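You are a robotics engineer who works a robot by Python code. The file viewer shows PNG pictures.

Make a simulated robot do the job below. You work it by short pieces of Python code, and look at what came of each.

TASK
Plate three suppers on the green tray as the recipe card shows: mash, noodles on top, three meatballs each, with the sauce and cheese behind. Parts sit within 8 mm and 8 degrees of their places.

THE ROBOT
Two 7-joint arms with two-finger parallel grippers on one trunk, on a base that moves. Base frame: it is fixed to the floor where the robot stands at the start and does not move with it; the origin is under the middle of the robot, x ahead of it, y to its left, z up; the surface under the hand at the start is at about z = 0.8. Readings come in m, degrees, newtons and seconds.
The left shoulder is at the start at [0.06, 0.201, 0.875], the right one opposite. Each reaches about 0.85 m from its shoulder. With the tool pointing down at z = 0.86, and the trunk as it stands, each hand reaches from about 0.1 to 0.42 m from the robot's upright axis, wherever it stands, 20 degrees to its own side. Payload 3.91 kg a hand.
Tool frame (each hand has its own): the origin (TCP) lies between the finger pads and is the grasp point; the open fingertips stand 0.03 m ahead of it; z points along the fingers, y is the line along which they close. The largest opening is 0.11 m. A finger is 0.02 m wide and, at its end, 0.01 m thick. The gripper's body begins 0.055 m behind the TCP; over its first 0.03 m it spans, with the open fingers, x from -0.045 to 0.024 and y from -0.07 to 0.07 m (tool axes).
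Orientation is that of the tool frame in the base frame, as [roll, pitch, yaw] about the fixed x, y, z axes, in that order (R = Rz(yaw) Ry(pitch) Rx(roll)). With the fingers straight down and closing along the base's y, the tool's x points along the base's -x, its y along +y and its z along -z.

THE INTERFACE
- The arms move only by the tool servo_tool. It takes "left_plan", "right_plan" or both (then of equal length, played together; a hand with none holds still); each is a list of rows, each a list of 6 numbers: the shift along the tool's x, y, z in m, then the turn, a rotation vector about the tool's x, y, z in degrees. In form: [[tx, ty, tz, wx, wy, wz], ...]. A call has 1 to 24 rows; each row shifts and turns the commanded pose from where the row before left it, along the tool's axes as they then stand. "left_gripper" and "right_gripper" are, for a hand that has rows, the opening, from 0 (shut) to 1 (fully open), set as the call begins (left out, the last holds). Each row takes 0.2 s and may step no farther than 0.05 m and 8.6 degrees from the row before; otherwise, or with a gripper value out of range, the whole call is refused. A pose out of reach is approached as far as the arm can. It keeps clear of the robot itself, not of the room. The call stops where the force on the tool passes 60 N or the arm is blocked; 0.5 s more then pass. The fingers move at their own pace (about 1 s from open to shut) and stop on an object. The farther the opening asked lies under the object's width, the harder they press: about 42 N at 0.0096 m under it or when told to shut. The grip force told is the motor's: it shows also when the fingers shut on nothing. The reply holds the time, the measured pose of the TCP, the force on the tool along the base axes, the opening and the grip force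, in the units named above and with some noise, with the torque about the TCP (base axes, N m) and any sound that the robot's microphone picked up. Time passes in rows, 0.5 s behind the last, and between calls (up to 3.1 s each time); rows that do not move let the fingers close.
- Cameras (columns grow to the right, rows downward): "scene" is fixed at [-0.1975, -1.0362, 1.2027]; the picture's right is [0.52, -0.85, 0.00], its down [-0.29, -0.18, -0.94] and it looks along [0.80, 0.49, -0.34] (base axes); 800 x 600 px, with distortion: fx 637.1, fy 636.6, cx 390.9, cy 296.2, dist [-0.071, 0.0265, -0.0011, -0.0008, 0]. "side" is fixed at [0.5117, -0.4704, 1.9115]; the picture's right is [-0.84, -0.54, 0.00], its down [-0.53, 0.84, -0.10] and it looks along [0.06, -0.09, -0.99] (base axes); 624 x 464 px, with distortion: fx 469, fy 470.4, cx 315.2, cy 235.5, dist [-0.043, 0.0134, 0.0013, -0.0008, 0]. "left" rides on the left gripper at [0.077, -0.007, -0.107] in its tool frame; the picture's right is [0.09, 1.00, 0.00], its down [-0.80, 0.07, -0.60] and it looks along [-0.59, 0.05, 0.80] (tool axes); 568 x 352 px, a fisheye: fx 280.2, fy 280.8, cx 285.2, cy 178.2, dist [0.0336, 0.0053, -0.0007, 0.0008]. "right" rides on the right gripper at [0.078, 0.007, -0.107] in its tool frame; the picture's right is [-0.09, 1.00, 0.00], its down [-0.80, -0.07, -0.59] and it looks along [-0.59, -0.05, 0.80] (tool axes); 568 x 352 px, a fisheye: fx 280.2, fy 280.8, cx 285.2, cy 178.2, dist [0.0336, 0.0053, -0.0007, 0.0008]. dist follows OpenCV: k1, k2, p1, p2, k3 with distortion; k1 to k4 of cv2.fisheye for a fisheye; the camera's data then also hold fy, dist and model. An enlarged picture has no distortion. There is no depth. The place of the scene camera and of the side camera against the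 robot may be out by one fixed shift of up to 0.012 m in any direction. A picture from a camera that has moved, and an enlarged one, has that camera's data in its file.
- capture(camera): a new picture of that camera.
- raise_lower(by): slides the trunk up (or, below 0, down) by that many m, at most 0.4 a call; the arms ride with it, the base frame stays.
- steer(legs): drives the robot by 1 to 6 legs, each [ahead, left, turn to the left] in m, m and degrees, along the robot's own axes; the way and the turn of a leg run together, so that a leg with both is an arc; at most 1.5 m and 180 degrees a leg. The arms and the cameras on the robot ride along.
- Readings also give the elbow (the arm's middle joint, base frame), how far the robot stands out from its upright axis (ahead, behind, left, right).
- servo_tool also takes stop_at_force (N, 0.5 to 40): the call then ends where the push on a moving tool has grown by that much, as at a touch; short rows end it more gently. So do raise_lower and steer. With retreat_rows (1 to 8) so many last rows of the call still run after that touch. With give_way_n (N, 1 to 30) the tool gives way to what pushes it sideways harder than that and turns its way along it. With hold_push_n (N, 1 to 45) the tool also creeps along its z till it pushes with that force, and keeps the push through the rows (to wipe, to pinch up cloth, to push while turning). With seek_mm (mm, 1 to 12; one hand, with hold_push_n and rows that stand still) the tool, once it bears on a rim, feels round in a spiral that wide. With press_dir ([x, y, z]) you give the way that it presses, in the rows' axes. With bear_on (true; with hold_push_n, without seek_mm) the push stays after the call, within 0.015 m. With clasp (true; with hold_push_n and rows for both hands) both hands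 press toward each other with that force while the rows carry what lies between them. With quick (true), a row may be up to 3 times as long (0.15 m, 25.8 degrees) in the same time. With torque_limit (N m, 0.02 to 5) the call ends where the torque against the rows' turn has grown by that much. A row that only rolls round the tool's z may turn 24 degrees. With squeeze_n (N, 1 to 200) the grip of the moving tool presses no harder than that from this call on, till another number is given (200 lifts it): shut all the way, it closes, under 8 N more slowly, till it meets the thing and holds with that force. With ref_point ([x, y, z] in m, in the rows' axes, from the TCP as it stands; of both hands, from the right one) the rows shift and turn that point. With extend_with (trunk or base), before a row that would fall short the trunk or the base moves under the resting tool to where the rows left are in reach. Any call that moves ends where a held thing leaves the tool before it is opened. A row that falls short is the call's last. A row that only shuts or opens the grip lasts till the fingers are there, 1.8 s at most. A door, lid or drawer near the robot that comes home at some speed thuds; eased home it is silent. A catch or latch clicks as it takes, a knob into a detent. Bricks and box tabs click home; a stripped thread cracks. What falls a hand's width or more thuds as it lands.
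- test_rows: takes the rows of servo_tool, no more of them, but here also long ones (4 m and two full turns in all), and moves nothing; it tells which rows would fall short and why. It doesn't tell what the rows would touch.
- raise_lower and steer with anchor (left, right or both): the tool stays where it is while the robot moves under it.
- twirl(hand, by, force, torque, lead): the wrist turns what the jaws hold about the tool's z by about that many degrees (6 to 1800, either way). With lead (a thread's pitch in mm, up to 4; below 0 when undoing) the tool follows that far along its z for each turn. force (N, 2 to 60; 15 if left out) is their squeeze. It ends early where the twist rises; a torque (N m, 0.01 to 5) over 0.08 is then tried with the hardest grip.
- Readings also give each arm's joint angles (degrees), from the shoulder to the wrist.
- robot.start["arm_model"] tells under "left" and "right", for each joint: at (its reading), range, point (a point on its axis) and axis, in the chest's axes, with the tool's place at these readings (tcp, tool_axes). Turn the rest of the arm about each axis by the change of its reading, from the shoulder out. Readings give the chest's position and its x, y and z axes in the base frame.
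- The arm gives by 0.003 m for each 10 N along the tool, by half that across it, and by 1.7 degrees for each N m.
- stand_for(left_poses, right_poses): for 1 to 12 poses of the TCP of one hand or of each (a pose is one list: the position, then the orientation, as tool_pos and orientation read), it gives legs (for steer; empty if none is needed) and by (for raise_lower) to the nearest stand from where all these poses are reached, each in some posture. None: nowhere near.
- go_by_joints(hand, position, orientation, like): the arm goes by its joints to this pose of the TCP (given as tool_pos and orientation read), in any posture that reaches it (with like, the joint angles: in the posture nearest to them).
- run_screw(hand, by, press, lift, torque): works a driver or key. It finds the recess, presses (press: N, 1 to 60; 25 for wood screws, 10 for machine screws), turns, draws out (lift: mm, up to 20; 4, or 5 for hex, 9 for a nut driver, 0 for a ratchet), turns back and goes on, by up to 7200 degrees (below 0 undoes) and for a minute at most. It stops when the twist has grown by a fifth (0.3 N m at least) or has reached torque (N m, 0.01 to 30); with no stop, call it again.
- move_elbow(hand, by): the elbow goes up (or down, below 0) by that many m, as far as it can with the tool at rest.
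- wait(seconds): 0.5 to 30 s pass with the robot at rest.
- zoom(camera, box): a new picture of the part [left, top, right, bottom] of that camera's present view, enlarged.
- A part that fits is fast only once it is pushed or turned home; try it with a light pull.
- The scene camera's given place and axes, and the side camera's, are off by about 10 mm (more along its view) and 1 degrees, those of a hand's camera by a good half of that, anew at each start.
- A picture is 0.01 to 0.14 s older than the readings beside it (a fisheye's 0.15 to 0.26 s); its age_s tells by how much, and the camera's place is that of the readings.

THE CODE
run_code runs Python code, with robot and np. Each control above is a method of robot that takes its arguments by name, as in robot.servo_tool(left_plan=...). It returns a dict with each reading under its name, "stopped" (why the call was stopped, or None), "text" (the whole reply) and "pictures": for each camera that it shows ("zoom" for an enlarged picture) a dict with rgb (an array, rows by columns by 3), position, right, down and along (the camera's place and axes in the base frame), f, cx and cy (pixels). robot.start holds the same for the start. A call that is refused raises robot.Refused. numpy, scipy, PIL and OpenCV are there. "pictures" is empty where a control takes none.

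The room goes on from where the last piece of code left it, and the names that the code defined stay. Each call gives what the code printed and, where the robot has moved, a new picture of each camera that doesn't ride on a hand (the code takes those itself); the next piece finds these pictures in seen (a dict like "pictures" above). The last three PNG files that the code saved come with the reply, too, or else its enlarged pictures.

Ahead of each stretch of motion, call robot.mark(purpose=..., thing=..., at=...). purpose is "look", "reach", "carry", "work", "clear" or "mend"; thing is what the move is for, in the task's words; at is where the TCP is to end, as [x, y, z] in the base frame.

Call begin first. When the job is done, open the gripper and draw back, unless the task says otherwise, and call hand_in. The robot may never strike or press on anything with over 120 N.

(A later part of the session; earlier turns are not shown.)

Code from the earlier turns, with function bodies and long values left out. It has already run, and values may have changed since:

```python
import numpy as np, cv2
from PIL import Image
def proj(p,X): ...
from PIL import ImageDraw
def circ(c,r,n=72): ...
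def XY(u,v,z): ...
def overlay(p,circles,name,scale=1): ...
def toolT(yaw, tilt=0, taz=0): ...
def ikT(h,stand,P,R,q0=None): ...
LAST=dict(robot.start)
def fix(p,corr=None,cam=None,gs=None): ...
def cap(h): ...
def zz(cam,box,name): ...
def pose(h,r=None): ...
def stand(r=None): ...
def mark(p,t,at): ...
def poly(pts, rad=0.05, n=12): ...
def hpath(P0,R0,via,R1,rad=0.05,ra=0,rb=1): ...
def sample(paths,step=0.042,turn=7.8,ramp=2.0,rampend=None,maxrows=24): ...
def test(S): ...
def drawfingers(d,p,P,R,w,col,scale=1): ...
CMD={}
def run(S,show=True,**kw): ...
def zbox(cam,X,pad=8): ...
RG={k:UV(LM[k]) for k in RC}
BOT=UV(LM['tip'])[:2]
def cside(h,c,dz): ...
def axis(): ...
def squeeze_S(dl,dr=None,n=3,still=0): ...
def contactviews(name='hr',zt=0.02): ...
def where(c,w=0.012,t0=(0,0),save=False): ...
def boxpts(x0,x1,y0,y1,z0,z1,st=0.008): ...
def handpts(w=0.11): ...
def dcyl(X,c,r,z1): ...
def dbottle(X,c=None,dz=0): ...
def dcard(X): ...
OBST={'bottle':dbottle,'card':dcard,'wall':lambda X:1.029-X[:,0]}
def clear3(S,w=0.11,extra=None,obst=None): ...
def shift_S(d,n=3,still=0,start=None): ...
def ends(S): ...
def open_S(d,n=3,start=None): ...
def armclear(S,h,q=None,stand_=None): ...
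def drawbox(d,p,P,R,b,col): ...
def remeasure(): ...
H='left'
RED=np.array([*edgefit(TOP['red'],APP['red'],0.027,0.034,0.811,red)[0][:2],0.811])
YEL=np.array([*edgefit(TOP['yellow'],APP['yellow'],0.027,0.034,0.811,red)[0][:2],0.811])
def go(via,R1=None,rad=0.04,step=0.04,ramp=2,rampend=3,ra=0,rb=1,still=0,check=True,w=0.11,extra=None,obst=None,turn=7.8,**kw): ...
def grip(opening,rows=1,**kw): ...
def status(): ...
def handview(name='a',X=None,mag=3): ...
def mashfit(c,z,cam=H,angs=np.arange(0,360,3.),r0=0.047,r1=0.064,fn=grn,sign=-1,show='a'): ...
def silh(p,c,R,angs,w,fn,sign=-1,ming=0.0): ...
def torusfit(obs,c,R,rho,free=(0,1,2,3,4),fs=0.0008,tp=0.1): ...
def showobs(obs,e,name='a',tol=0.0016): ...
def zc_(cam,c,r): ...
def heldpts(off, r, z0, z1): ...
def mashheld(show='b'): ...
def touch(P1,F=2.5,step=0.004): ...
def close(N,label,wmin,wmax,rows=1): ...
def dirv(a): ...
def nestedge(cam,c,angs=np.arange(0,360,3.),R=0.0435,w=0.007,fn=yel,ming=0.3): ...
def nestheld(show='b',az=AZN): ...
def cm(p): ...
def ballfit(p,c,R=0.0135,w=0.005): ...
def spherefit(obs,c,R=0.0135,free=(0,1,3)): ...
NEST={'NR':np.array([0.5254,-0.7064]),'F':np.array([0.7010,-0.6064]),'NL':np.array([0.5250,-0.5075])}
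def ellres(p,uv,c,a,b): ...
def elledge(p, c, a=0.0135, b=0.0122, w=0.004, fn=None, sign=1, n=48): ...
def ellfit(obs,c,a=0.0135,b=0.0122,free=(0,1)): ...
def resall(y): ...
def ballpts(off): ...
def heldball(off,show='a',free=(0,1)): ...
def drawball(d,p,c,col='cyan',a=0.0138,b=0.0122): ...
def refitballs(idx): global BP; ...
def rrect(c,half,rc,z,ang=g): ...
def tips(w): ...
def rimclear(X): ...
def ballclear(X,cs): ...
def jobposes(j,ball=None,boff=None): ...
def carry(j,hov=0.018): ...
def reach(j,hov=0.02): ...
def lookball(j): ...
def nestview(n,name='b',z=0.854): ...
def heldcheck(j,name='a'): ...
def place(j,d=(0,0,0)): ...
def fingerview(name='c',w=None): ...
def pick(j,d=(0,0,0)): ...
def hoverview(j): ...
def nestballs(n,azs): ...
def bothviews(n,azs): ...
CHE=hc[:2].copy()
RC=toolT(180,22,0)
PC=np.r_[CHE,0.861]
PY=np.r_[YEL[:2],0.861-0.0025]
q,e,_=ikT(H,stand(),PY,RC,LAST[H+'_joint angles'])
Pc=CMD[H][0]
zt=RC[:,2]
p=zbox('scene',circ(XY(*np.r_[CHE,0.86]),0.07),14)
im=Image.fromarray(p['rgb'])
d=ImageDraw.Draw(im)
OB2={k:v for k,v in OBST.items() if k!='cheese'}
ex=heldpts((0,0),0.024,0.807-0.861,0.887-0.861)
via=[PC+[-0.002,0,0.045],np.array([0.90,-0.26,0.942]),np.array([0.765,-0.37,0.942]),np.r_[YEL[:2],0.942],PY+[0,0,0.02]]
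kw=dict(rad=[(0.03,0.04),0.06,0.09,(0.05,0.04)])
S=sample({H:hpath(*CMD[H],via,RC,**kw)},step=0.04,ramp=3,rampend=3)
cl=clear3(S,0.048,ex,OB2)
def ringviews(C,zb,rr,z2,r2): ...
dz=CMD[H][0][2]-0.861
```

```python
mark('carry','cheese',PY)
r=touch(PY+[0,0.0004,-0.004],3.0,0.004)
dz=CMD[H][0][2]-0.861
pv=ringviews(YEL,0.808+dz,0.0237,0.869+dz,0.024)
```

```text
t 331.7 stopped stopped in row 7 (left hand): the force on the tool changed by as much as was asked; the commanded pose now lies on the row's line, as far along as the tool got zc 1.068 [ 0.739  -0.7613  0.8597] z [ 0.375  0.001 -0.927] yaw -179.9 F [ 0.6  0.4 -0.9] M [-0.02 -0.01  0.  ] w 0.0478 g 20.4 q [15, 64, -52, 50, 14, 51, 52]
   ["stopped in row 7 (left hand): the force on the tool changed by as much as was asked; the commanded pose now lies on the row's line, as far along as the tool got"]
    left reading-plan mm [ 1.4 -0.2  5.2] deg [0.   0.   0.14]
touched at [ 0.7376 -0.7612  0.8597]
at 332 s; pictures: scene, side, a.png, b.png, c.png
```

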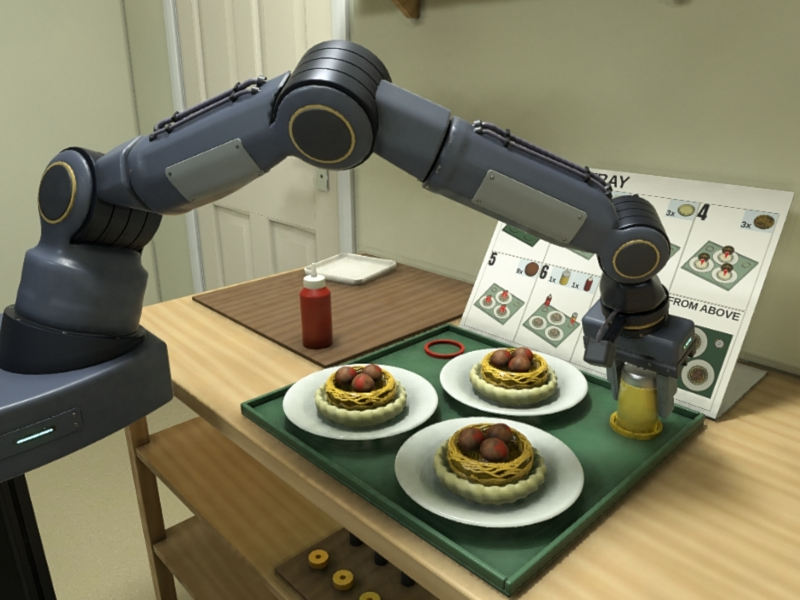

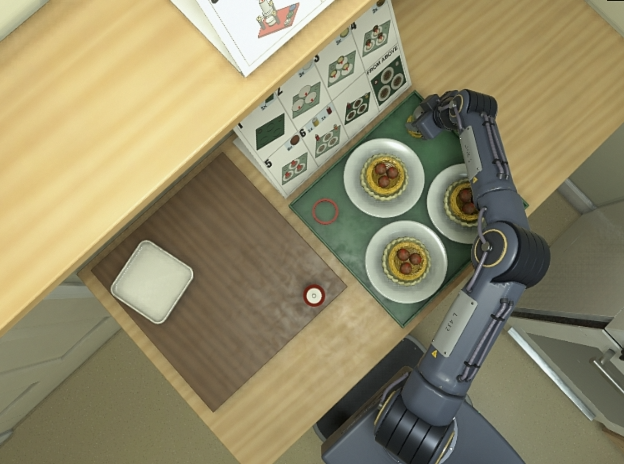

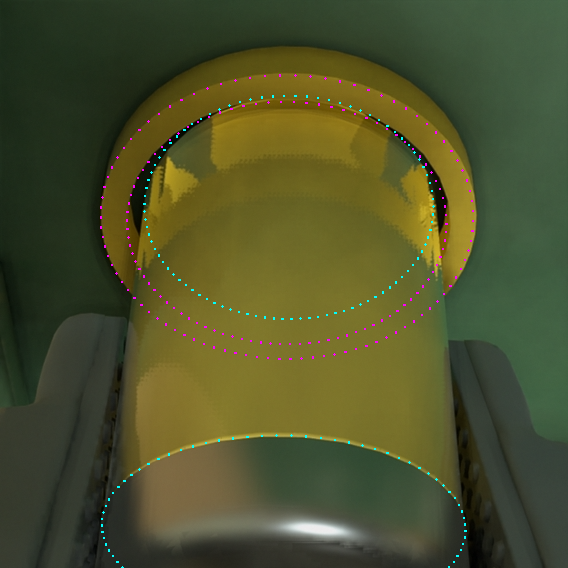

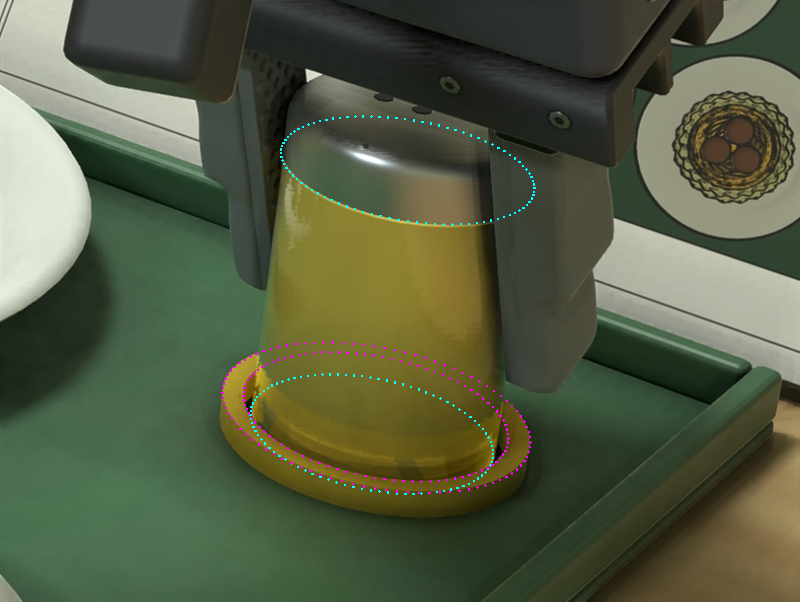

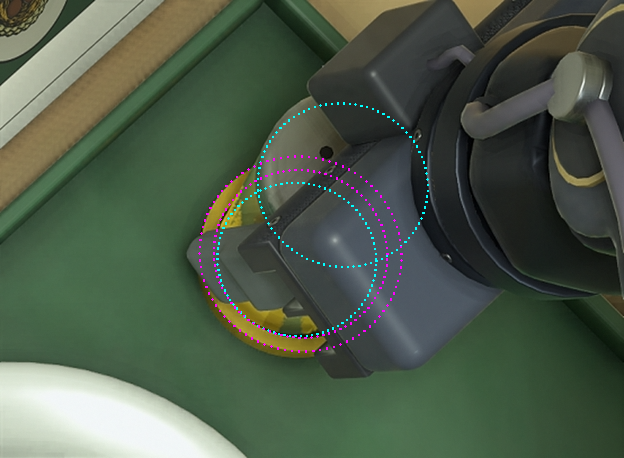

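```python
mark('clear','cheese',CMD[H][0])
Pc=CMD[H][0].copy(); RBo=toolT(180); PB=np.r_[BOT,0.895]
OBST['cheese']=lambda X:dcyl(X,YEL[:2],0.024,0.8855); OBST['food']=OB2['food']
via=[Pc+[-0.012,0,0.095],np.r_[BOT[0]+0.01,BOT[1]-0.05,1.0],np.r_[BOT,0.975],PB]
kw=dict(rad=[(0.035,0.06),(0.06,0.028),(0.028,0.025)],ra=0.1,rb=0.7)
S=sample({H:hpath(*CMD[H],via,RBo,**kw)},step=0.042,ramp=3,rampend=5)
cl=clear3(S,0.068); print(len(S[H])-1,cl); test(S); ac,qs=armclear(S,H); print(ac,qs[-1].round())
print(np.array([p for p,_ in S[H]]).round(3))
assert min(cl.values())>=7
r=grip(0.068/0.11,1); assert r[H+'_width']>0.06
mark('reach','sauce',PB)
r=go(via,RBo,step=0.042,ramp=3,rampend=5,w=0.068,**kw)
circs=[(BOT[0],BOT[1],0.808,0.0234,'cyan'),(BOT[0],BOT[1],0.897,0.0234,'cyan'),(BOT[0],BOT[1],0.921,0.016,'cyan')]
p=handview('a',XY(*np.r_[BOT,0.88]),2); overlay(p,circs,'a.png')
p=zbox('scene',circ(XY(*np.r_[BOT,0.875]),0.09),14); overlay(p,circs,'b.png'); im=Image.open('b.png'); d=ImageDraw.Draw(im); drawfingers(d,p,CMD[H][0],CMD[H][1],LAST[H+'_width'],'yellow'); im.save('b.png')
p=zbox('scene',circ(XY(YEL[0],YEL[1],0.845),0.07),10); overlay(p,[(YEL[0],YEL[1],0.8665,0.024,'cyan'),(YEL[0],YEL[1],0.811,0.0258,'magenta')],'c.png')
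```

```text
20 {'bottle': 10, 'card': 75, 'wall': 271, 'cheese': 10, 'food': 22}
20 rows: every row is in reach
{'bottle': 101, 'card': 198, 'wall': 308, 'cheese': 113, 'food': 143} [-22. -23. -93. 128. -48.  39.  50.   0.]
[[ 0.738 -0.761  0.86 ]
 [ 0.737 -0.761  0.867]
 [ 0.734 -0.761  0.886]
 [ 0.731 -0.761  0.915]
 [ 0.722 -0.745  0.949]
 [ 0.712 -0.707  0.961]
 [ 0.702 -0.668  0.965]
 [ 0.692 -0.629  0.969]
 [ 0.682 -0.59   0.974]
 [ 0.672 -0.55   0.978]
 [ 0.663 -0.511  0.982]
 [ 0.653 -0.472  0.987]
 [ 0.643 -0.433  0.991]
 [ 0.633 -0.394  0.995]
 [ 0.623 -0.354  0.995]
 [ 0.615 -0.317  0.982]
 [ 0.612 -0.301  0.954]
 [ 0.612 -0.301  0.928]
 [ 0.612 -0.301  0.91 ]
 [ 0.612 -0.301  0.899]
 [ 0.612 -0.301  0.895]]
t 332.2 stopped None zc 1.068 [ 0.739  -0.7616  0.8594] z [ 0.375  0.001 -0.927] yaw -179.9 F [-0.1 -0.2 -1.6] M [ 0.01 -0.01 -0.01] w 0.0675 g 0.0 q [15, 65, -52, 50, 14, 51, 52]
    left reading-plan mm [ 1.5 -0.4 -0.3] deg [0.   0.   0.14]
rows 20 {'bottle': 10, 'card': 75, 'wall': 271, 'cheese': 10, 'food': 22}
t 337.3 stopped None zc 1.067 [ 0.6122 -0.3017  0.8928] z [-0.004 -0.003 -1.   ] yaw 179.8 F [-0.   0.4 -0.1] M [ 0.01 -0.02 -0.02] w 0.0675 g 0.0 q [-24, -20, -98, 128, -43, 36, 44]
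    left reading-plan mm [ 0.  -0.8 -2.2] deg [-0.2   0.2  -0.16]
at 337 s; pictures: scene, side, a.png, b.png, c.png
```

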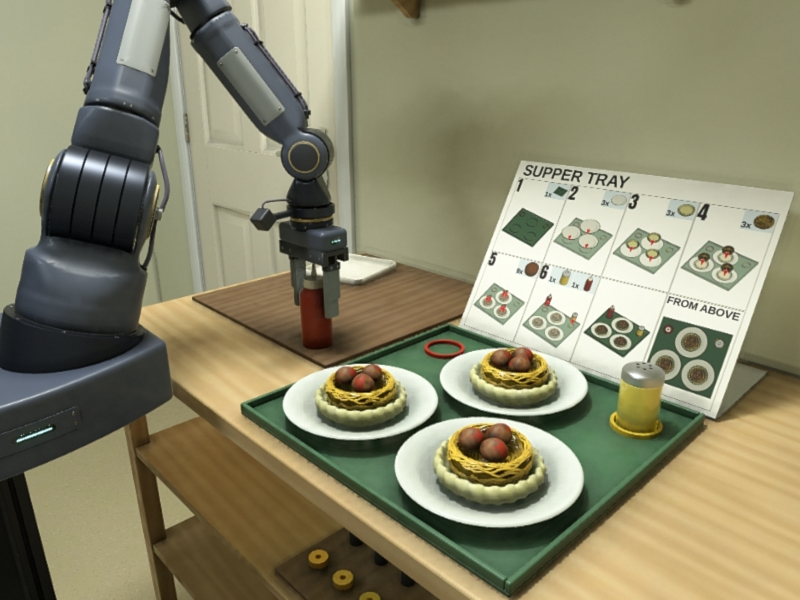

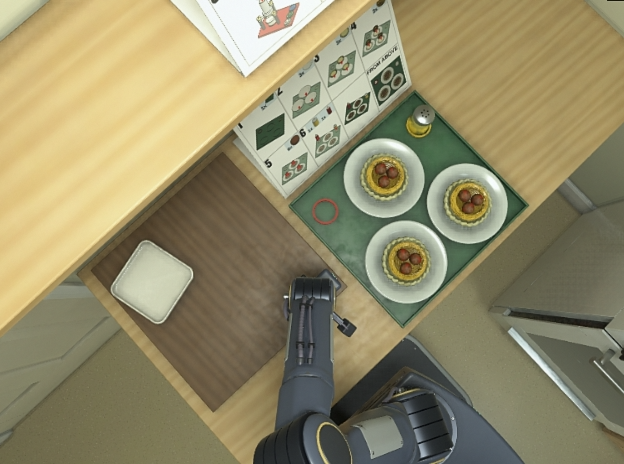

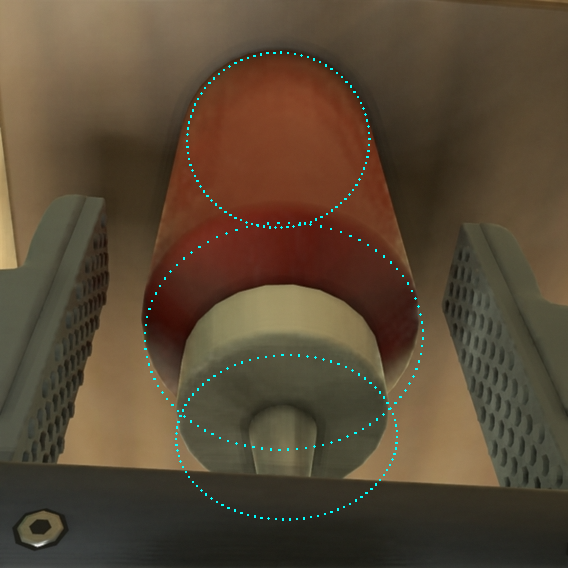

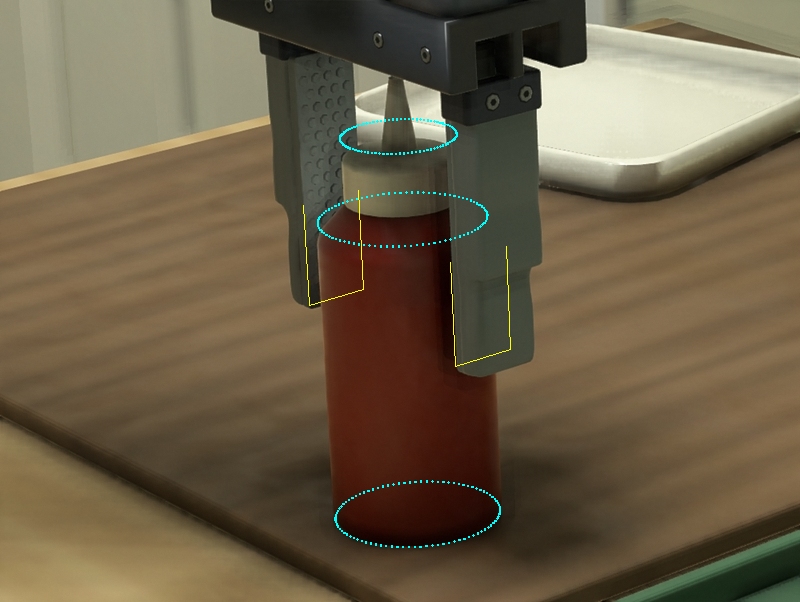

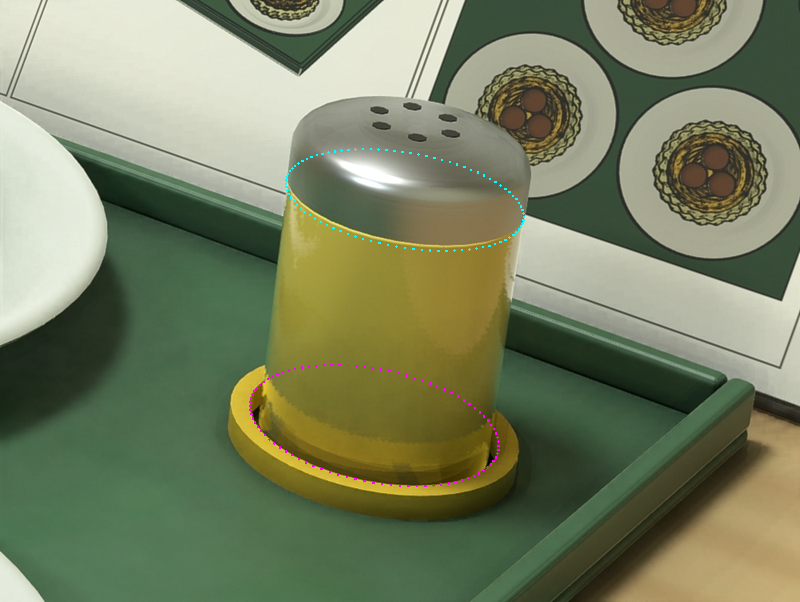

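```python
w=close(12,'sauce',0.042,0.050,rows=2)
OB3={k:v for k,v in OBST.items() if k!='bottle'}
ex=heldpts((0,0),0.0234,0.808-0.895,0.903-0.895)
PR=np.r_[RED[:2],0.895-0.0015]
via=[PB+[0,0,0.045],np.r_[RED[:2],0.94],PR+[0,0,0.018]]
mark('carry','sauce',PR)
r=go(via,RBo,rad=[(0.03,0.05),(0.05,0.025)],step=0.035,ramp=3,rampend=3,w=0.047,extra=ex,obst=OB3)
dz=CMD[H][0][2]-0.895
pv=ringviews(RED,0.808+dz,0.0234,0.89+dz,0.0234)
```

```text
t 339.5 stopped None zc 1.067 [ 0.6125 -0.3021  0.8929] z [-0.002  0.002 -1.   ] yaw 179.8 F [-0.9 -0.   2.4] M [-0.02  0.03  0.01] w 0.0472 g 12.4 q [-25, -20, -99, 128, -43, 36, 45]
    left reading-plan mm [ 0.4 -1.2 -2.1] deg [ 0.1   0.1  -0.16]
rows 11 {'card': 66, 'wall': 232, 'cheese': 230, 'food': 39}
t 342.0 stopped None zc 1.067 [ 0.7389 -0.4533  0.909 ] z [-0. -0. -1.] yaw 179.8 F [-0.1 -0.5 -0.6] M [-0.02  0.    0.05] w 0.0471 g 12.1 q [-73, -34, -118, 93, -50, 60, 59]
    left reading-plan mm [ 1.5 -1.3 -2.5] deg [-0.    0.   -0.16]
at 342 s; pictures: scene, side, a.png, b.png, c.png
```

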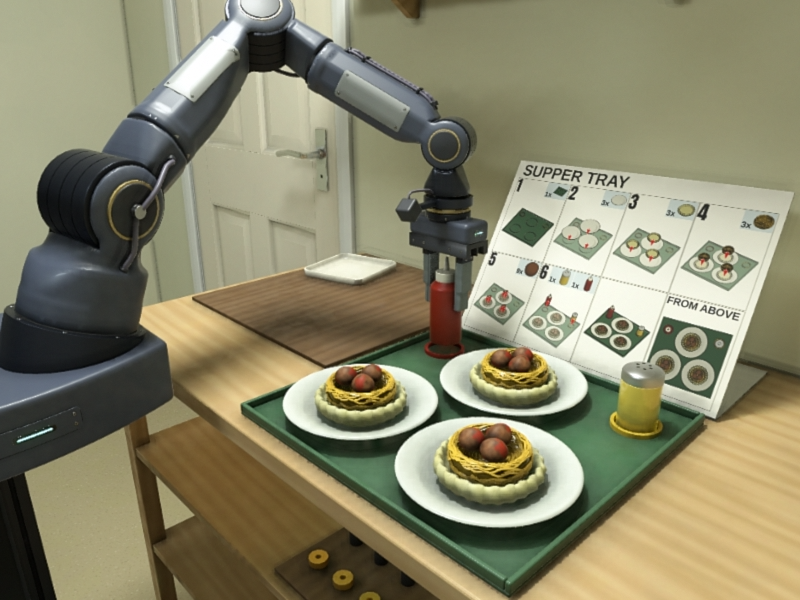

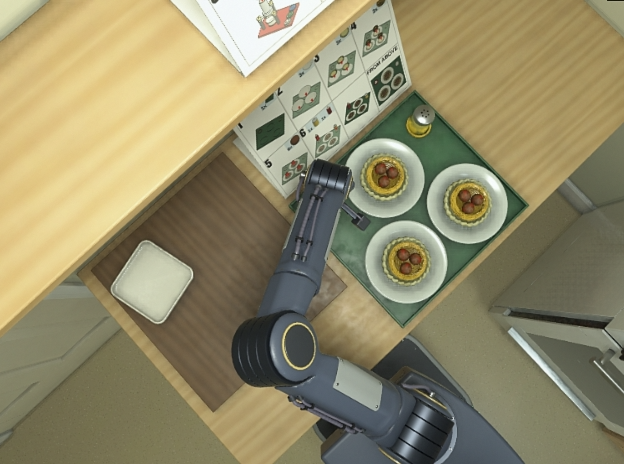

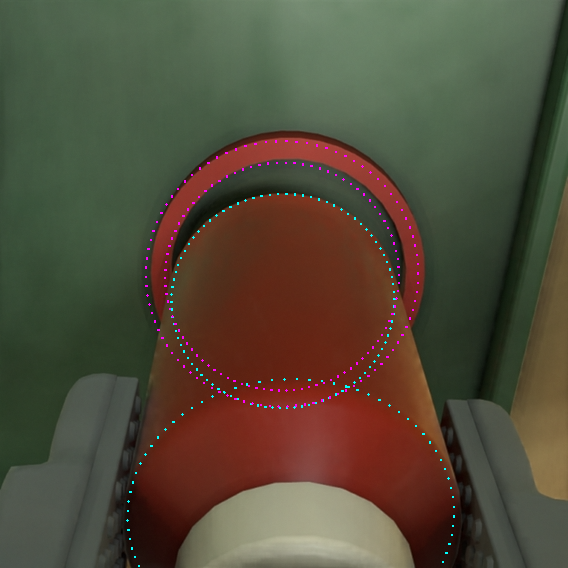

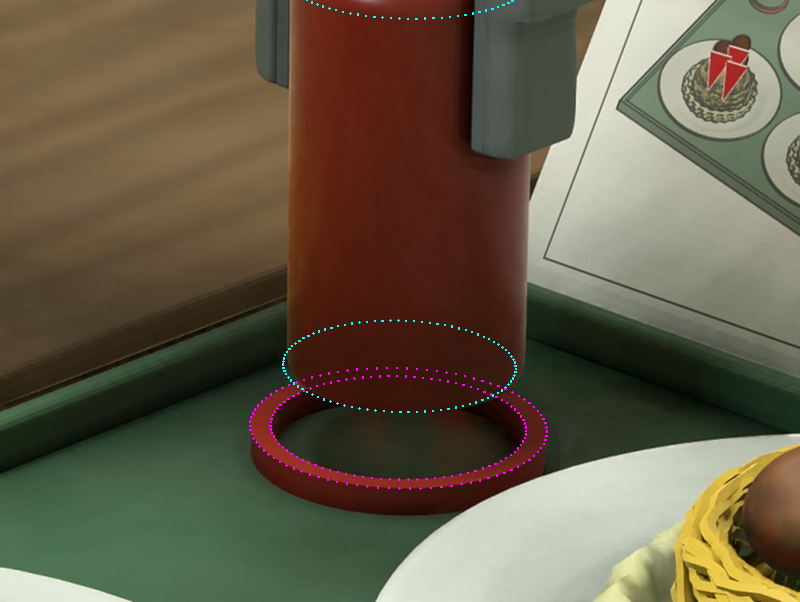

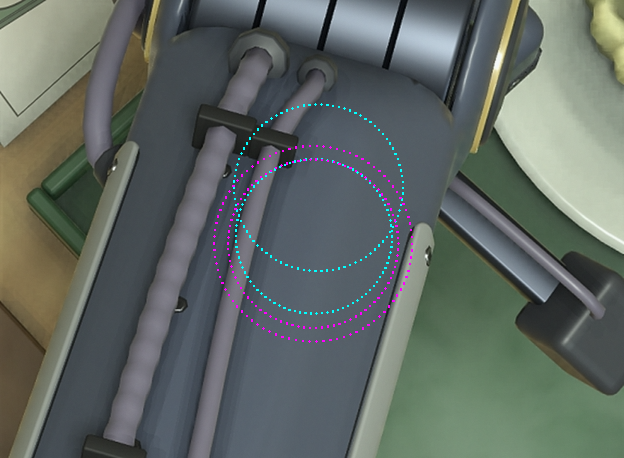

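```python
mark('carry','sauce',PR)
cor=np.array([-0.001,0.0011,0]); Pc=CMD[H][0].copy()
f=poly([Pc,PR+cor+[0,0,0.010],PR+cor+[0,0,-0.004]],0.003)
S=sample({H:lambda s:(f(s),RBo)},step=0.004,ramp=0,rampend=0)
r=run(S,stop_at_force=3.0)
if r['stopped']: CMD[H]=(np.r_[(PR+cor)[:2],pose(H)[0][2]+0.002],RBo)
print(CMD[H][0])
dz=CMD[H][0][2]-0.895
p=handview('a',XY(RED[0],RED[1],0.825),2.5)
p2=zbox('scene',circ(XY(RED[0],RED[1],0.865),0.09),10); overlay(p2,[(RED[0],RED[1],0.8065,0.0234,'cyan'),(RED[0],RED[1],0.811,0.0258,'magenta')],'b.png')
```

```text
t 343.9 stopped stopped in row 6 (left hand): the force on the tool changed by as much as was asked; the commanded pose now lies on the row's line, as far along as the tool got zc 1.067 [ 0.7384 -0.4523  0.8904] z [-0. -0. -1.] yaw 179.8 F [-0.1 -0.9 -0.2] M [0.03 0.02 0.  ] w 0.0472 g 12.5 q [-74, -36, -119, 94, -52, 59, 60]
   ["stopped in row 6 (left hand): the force on the tool changed by as much as was asked; the commanded pose now lies on the row's line, as far along as the tool got"]
    left reading-plan mm [ 2.1 -1.4  0.9] deg [-0.    0.   -0.16]
[ 0.7363 -0.4509  0.8924]
at 344 s; pictures: scene, side, a.png, b.png
```

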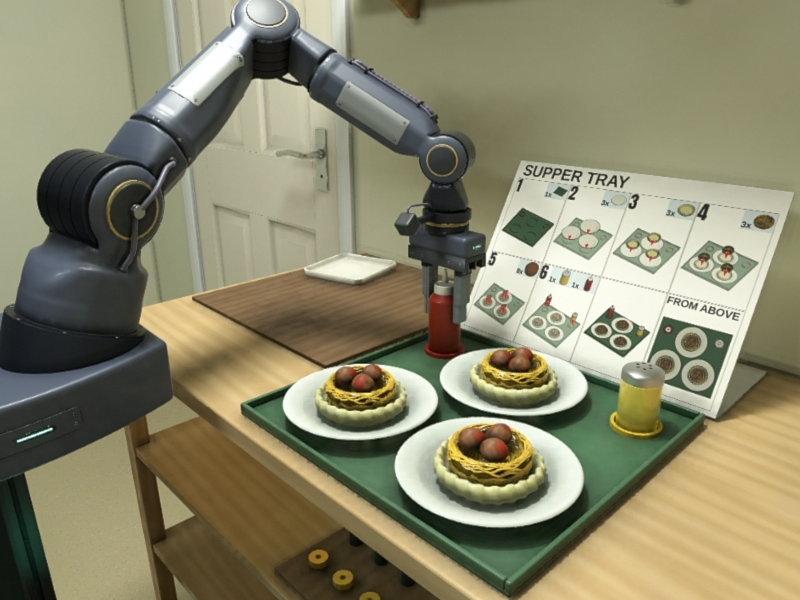

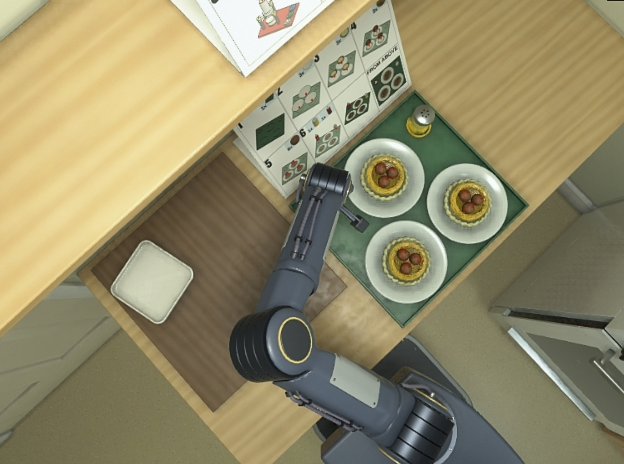

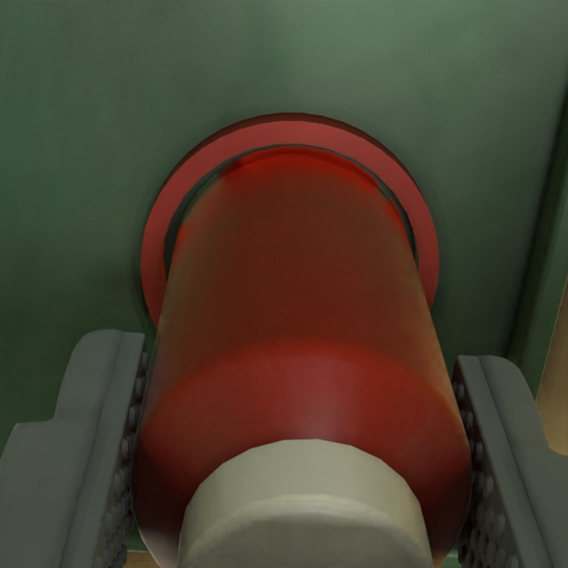

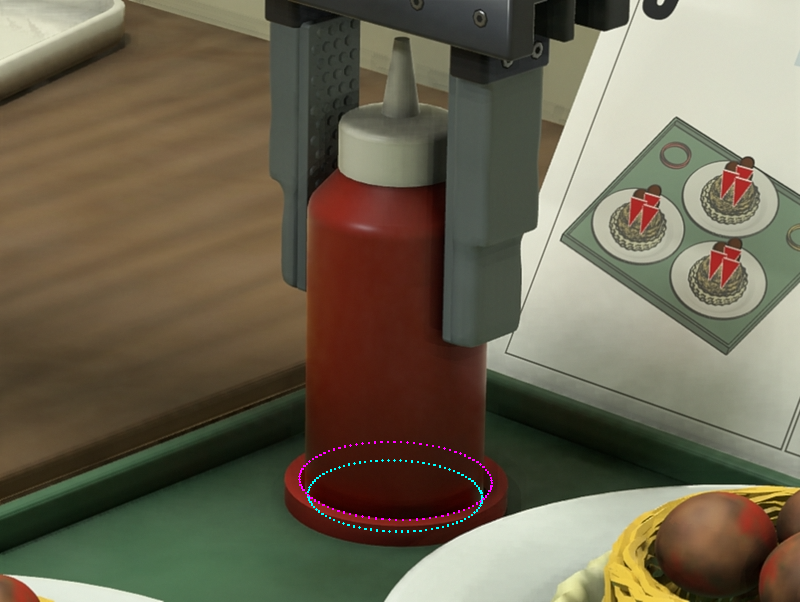

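```python
Pc=CMD[H][0].copy(); BOT0=BOT.copy(); BOT=np.array(RED[:2]); PE=np.array([0.66,-0.22,1.01])
via=[np.r_[Pc[:2],1.01],PE]; kw=dict(rad=[(0.04,0.06)])
S=sample({H:hpath(*CMD[H],via,RBo,**kw)},step=0.04,ramp=3,rampend=3)
cl=clear3(S,0.075); print(cl); test(S); assert min(cl.values())>=7
mark('clear','sauce',PE)
r=grip(0.075/0.11,1); assert r[H+'_width']>0.06
r=go(via,RBo,step=0.04,ramp=3,rampend=3,w=0.075,left_gripper=1.0,**kw)
print(r['right_tool_pos'],r['right_width'])
p=zz('side',[280,80,540,335],'a')
p=zz('scene',[235,255,715,600],'b')
```

```text
{'bottle': 12, 'card': 98, 'wall': 233, 'cheese': 226, 'food': 41}
12 rows: every row is in reach
t 344.7 stopped None zc 1.067 [ 0.7382 -0.4523  0.8905] z [-0. -0. -1.] yaw 179.8 F [-0.6 -0.5  0.2] M [-0.02  0.01 -0.01] w 0.0752 g 0.0 q [-74, -36, -119, 94, -52, 59, 60]
    left reading-plan mm [ 1.8 -1.4 -1.9] deg [-0.    0.   -0.16]
rows 12 {'bottle': 12, 'card': 98, 'wall': 233, 'cheese': 226, 'food': 41}
t 347.5 stopped None zc 1.069 [ 0.6604 -0.221   1.008 ] z [-0.    -0.003 -1.   ] yaw 179.8 F [-0.8 -1.2 -0.2] M [-0.01 -0.02 -0.01] w 0.1101 g 0.1 q [10, -30, -66, 112, -35, 63, 23]
    left reading-plan mm [ 0.4 -1.  -2. ] deg [-0.2   0.   -0.16]
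[-0.2492, -0.4215, 1.1068] 0.1102
at 348 s; pictures: scene, side, a.png, b.png
```

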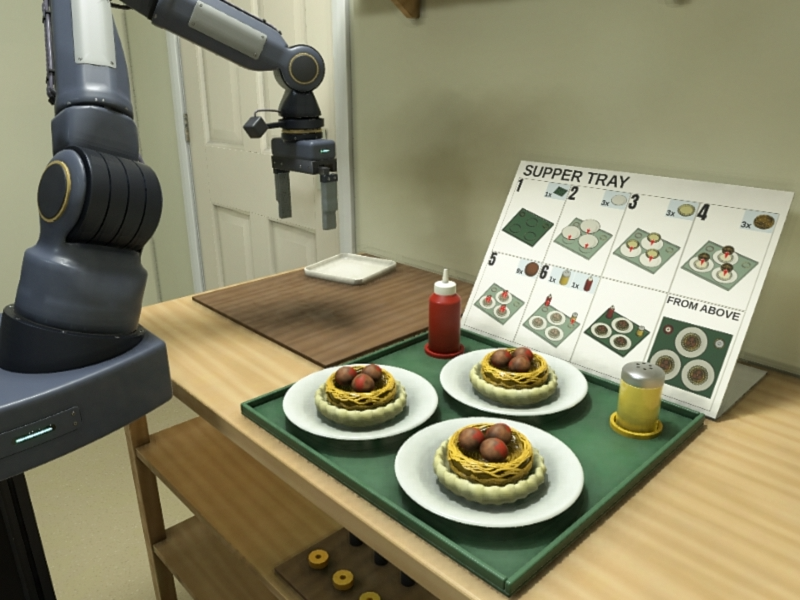

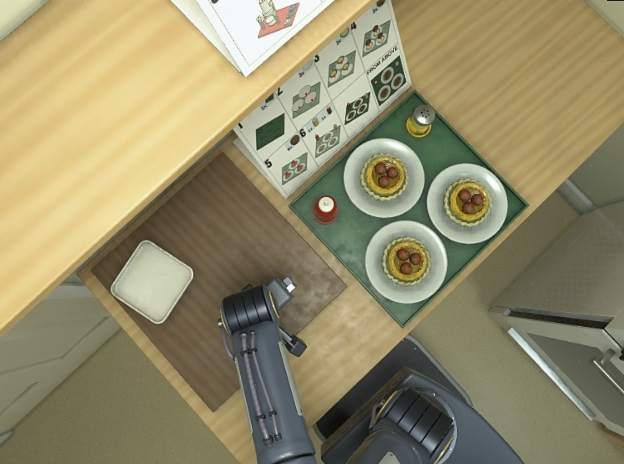

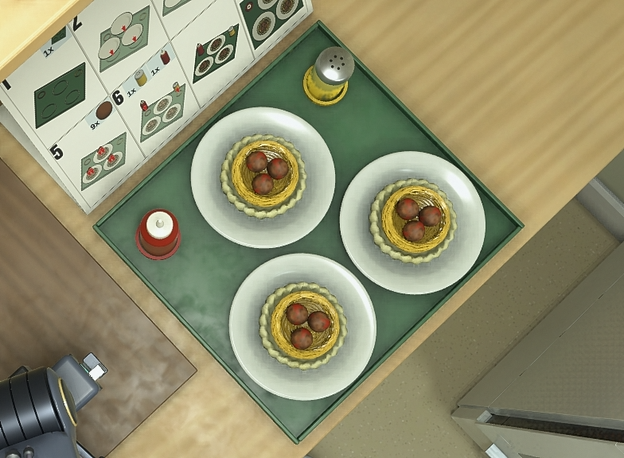

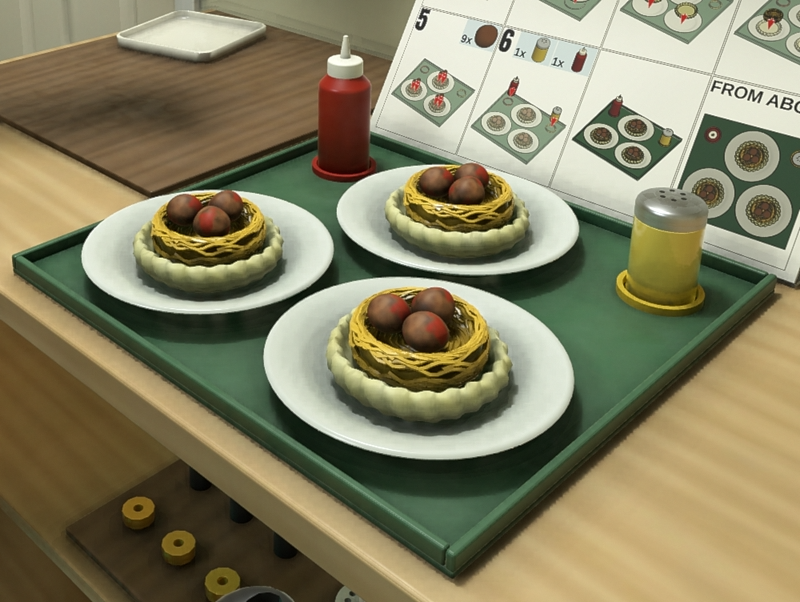

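```python
ims=[nestballs(n,(0,120,240)) for n in('NL','F','NR')]
p=zz('side',[280,80,540,335],'a')
circs=[]
for n,k in(('NL','ringNL'),('F','ringF'),('NR','ringNR')):
    c=RG[k]; circs+=[(c[0],c[1],0.827,0.095,'red'),(c[0],c[1],0.848,0.0435,'blue')]
circs+=[(RED[0],RED[1],0.918,0.0153,'cyan'),(YEL[0],YEL[1],0.885,0.008,'cyan')]
overlay(p,circs,'a.png',2)
Image.fromarray(np.hstack([np.array(i.resize((int(i.width*400/i.height),400))) for i in ims])).save('b.png')
s0=robot.start['pictures']['scene']['rgb']; s1=cap('scene')['rgb']; d0=robot.start['pictures']['side']['rgb']; d1=cap('side')['rgb']
top=np.hstack([s0,s1]); bot=np.hstack([cv2.resize(d0,(800,595)),cv2.resize(d1,(800,595))]); Image.fromarray(np.vstack([top,bot])).save('c.png')
```

```text
NL [(0, [-0.6, -0.2], 0.24), (120, [-0.4, 1.9], 0.15), (240, [0.5, 1.3], 0.31)]
F [(0, [-0.2, -0.2], 0.29), (120, [-0.6, -0.4], 0.16), (240, [0.9, 1.4], 0.16)]
NR [(0, [-0.3, 2.0], 0.29), (120, [0.4, 1.3], 0.38), (240, [-0.1, 2.2], 0.46)]
at 348 s; pictures: a.png, b.png, c.png
```

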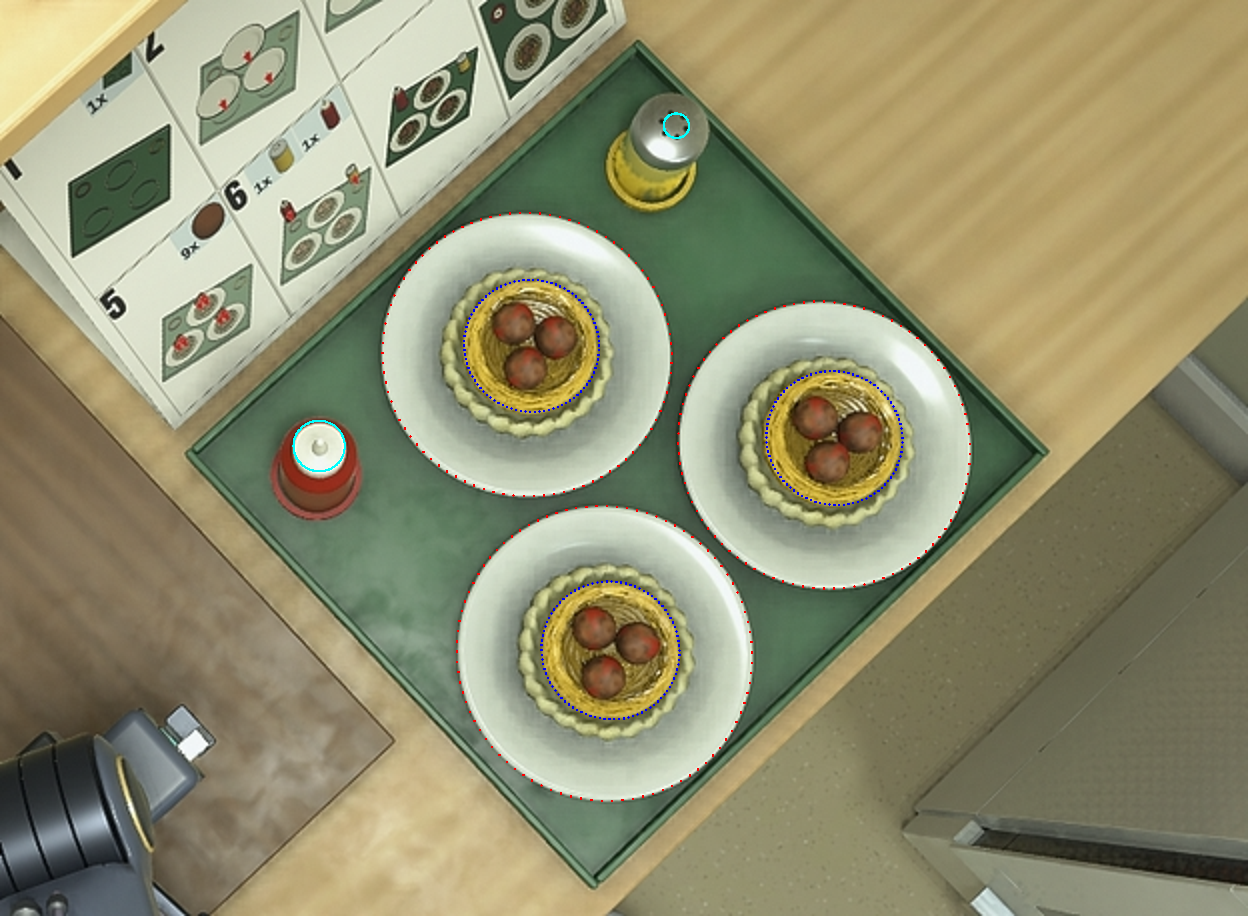

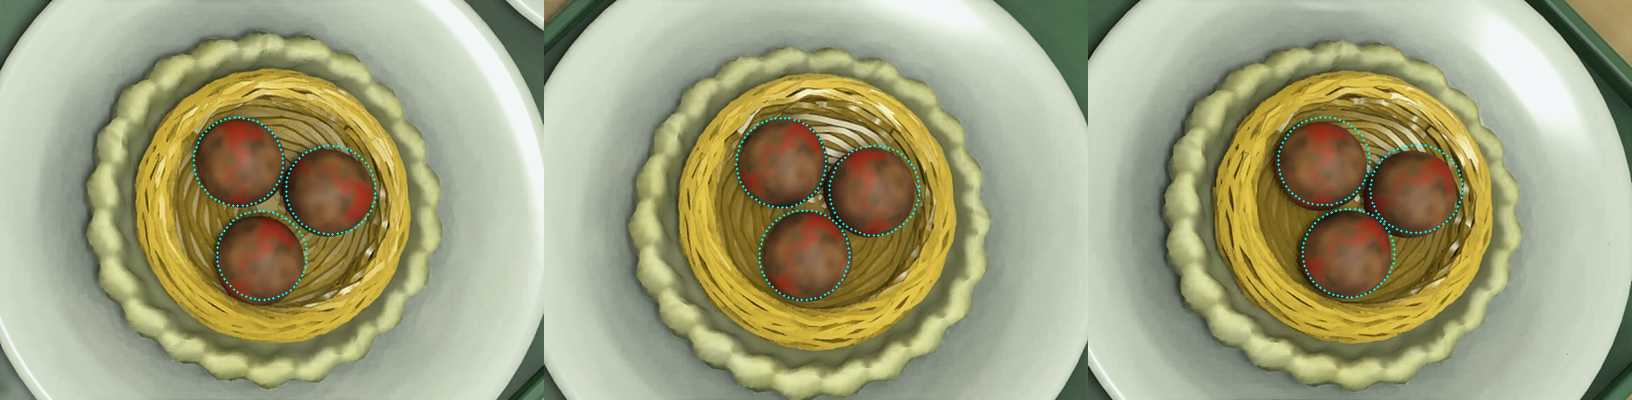

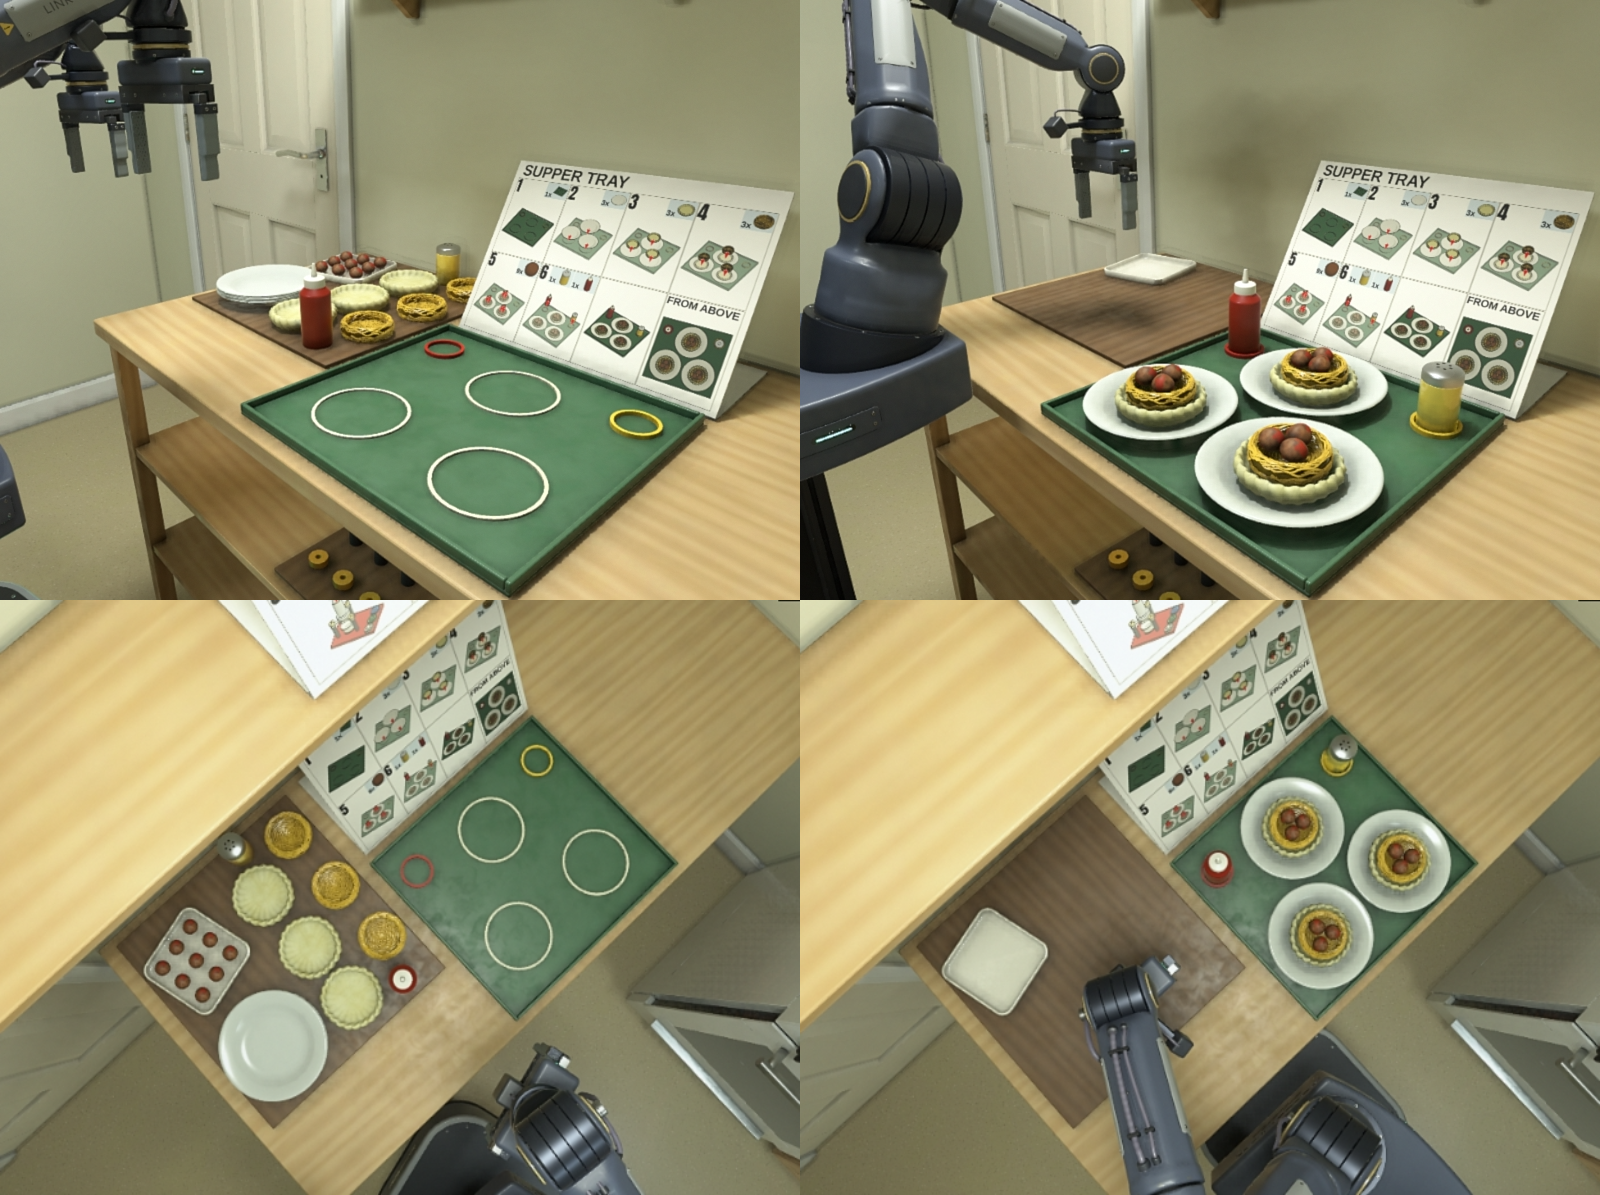

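Request:
hand_in()

```text
Handed in.
```

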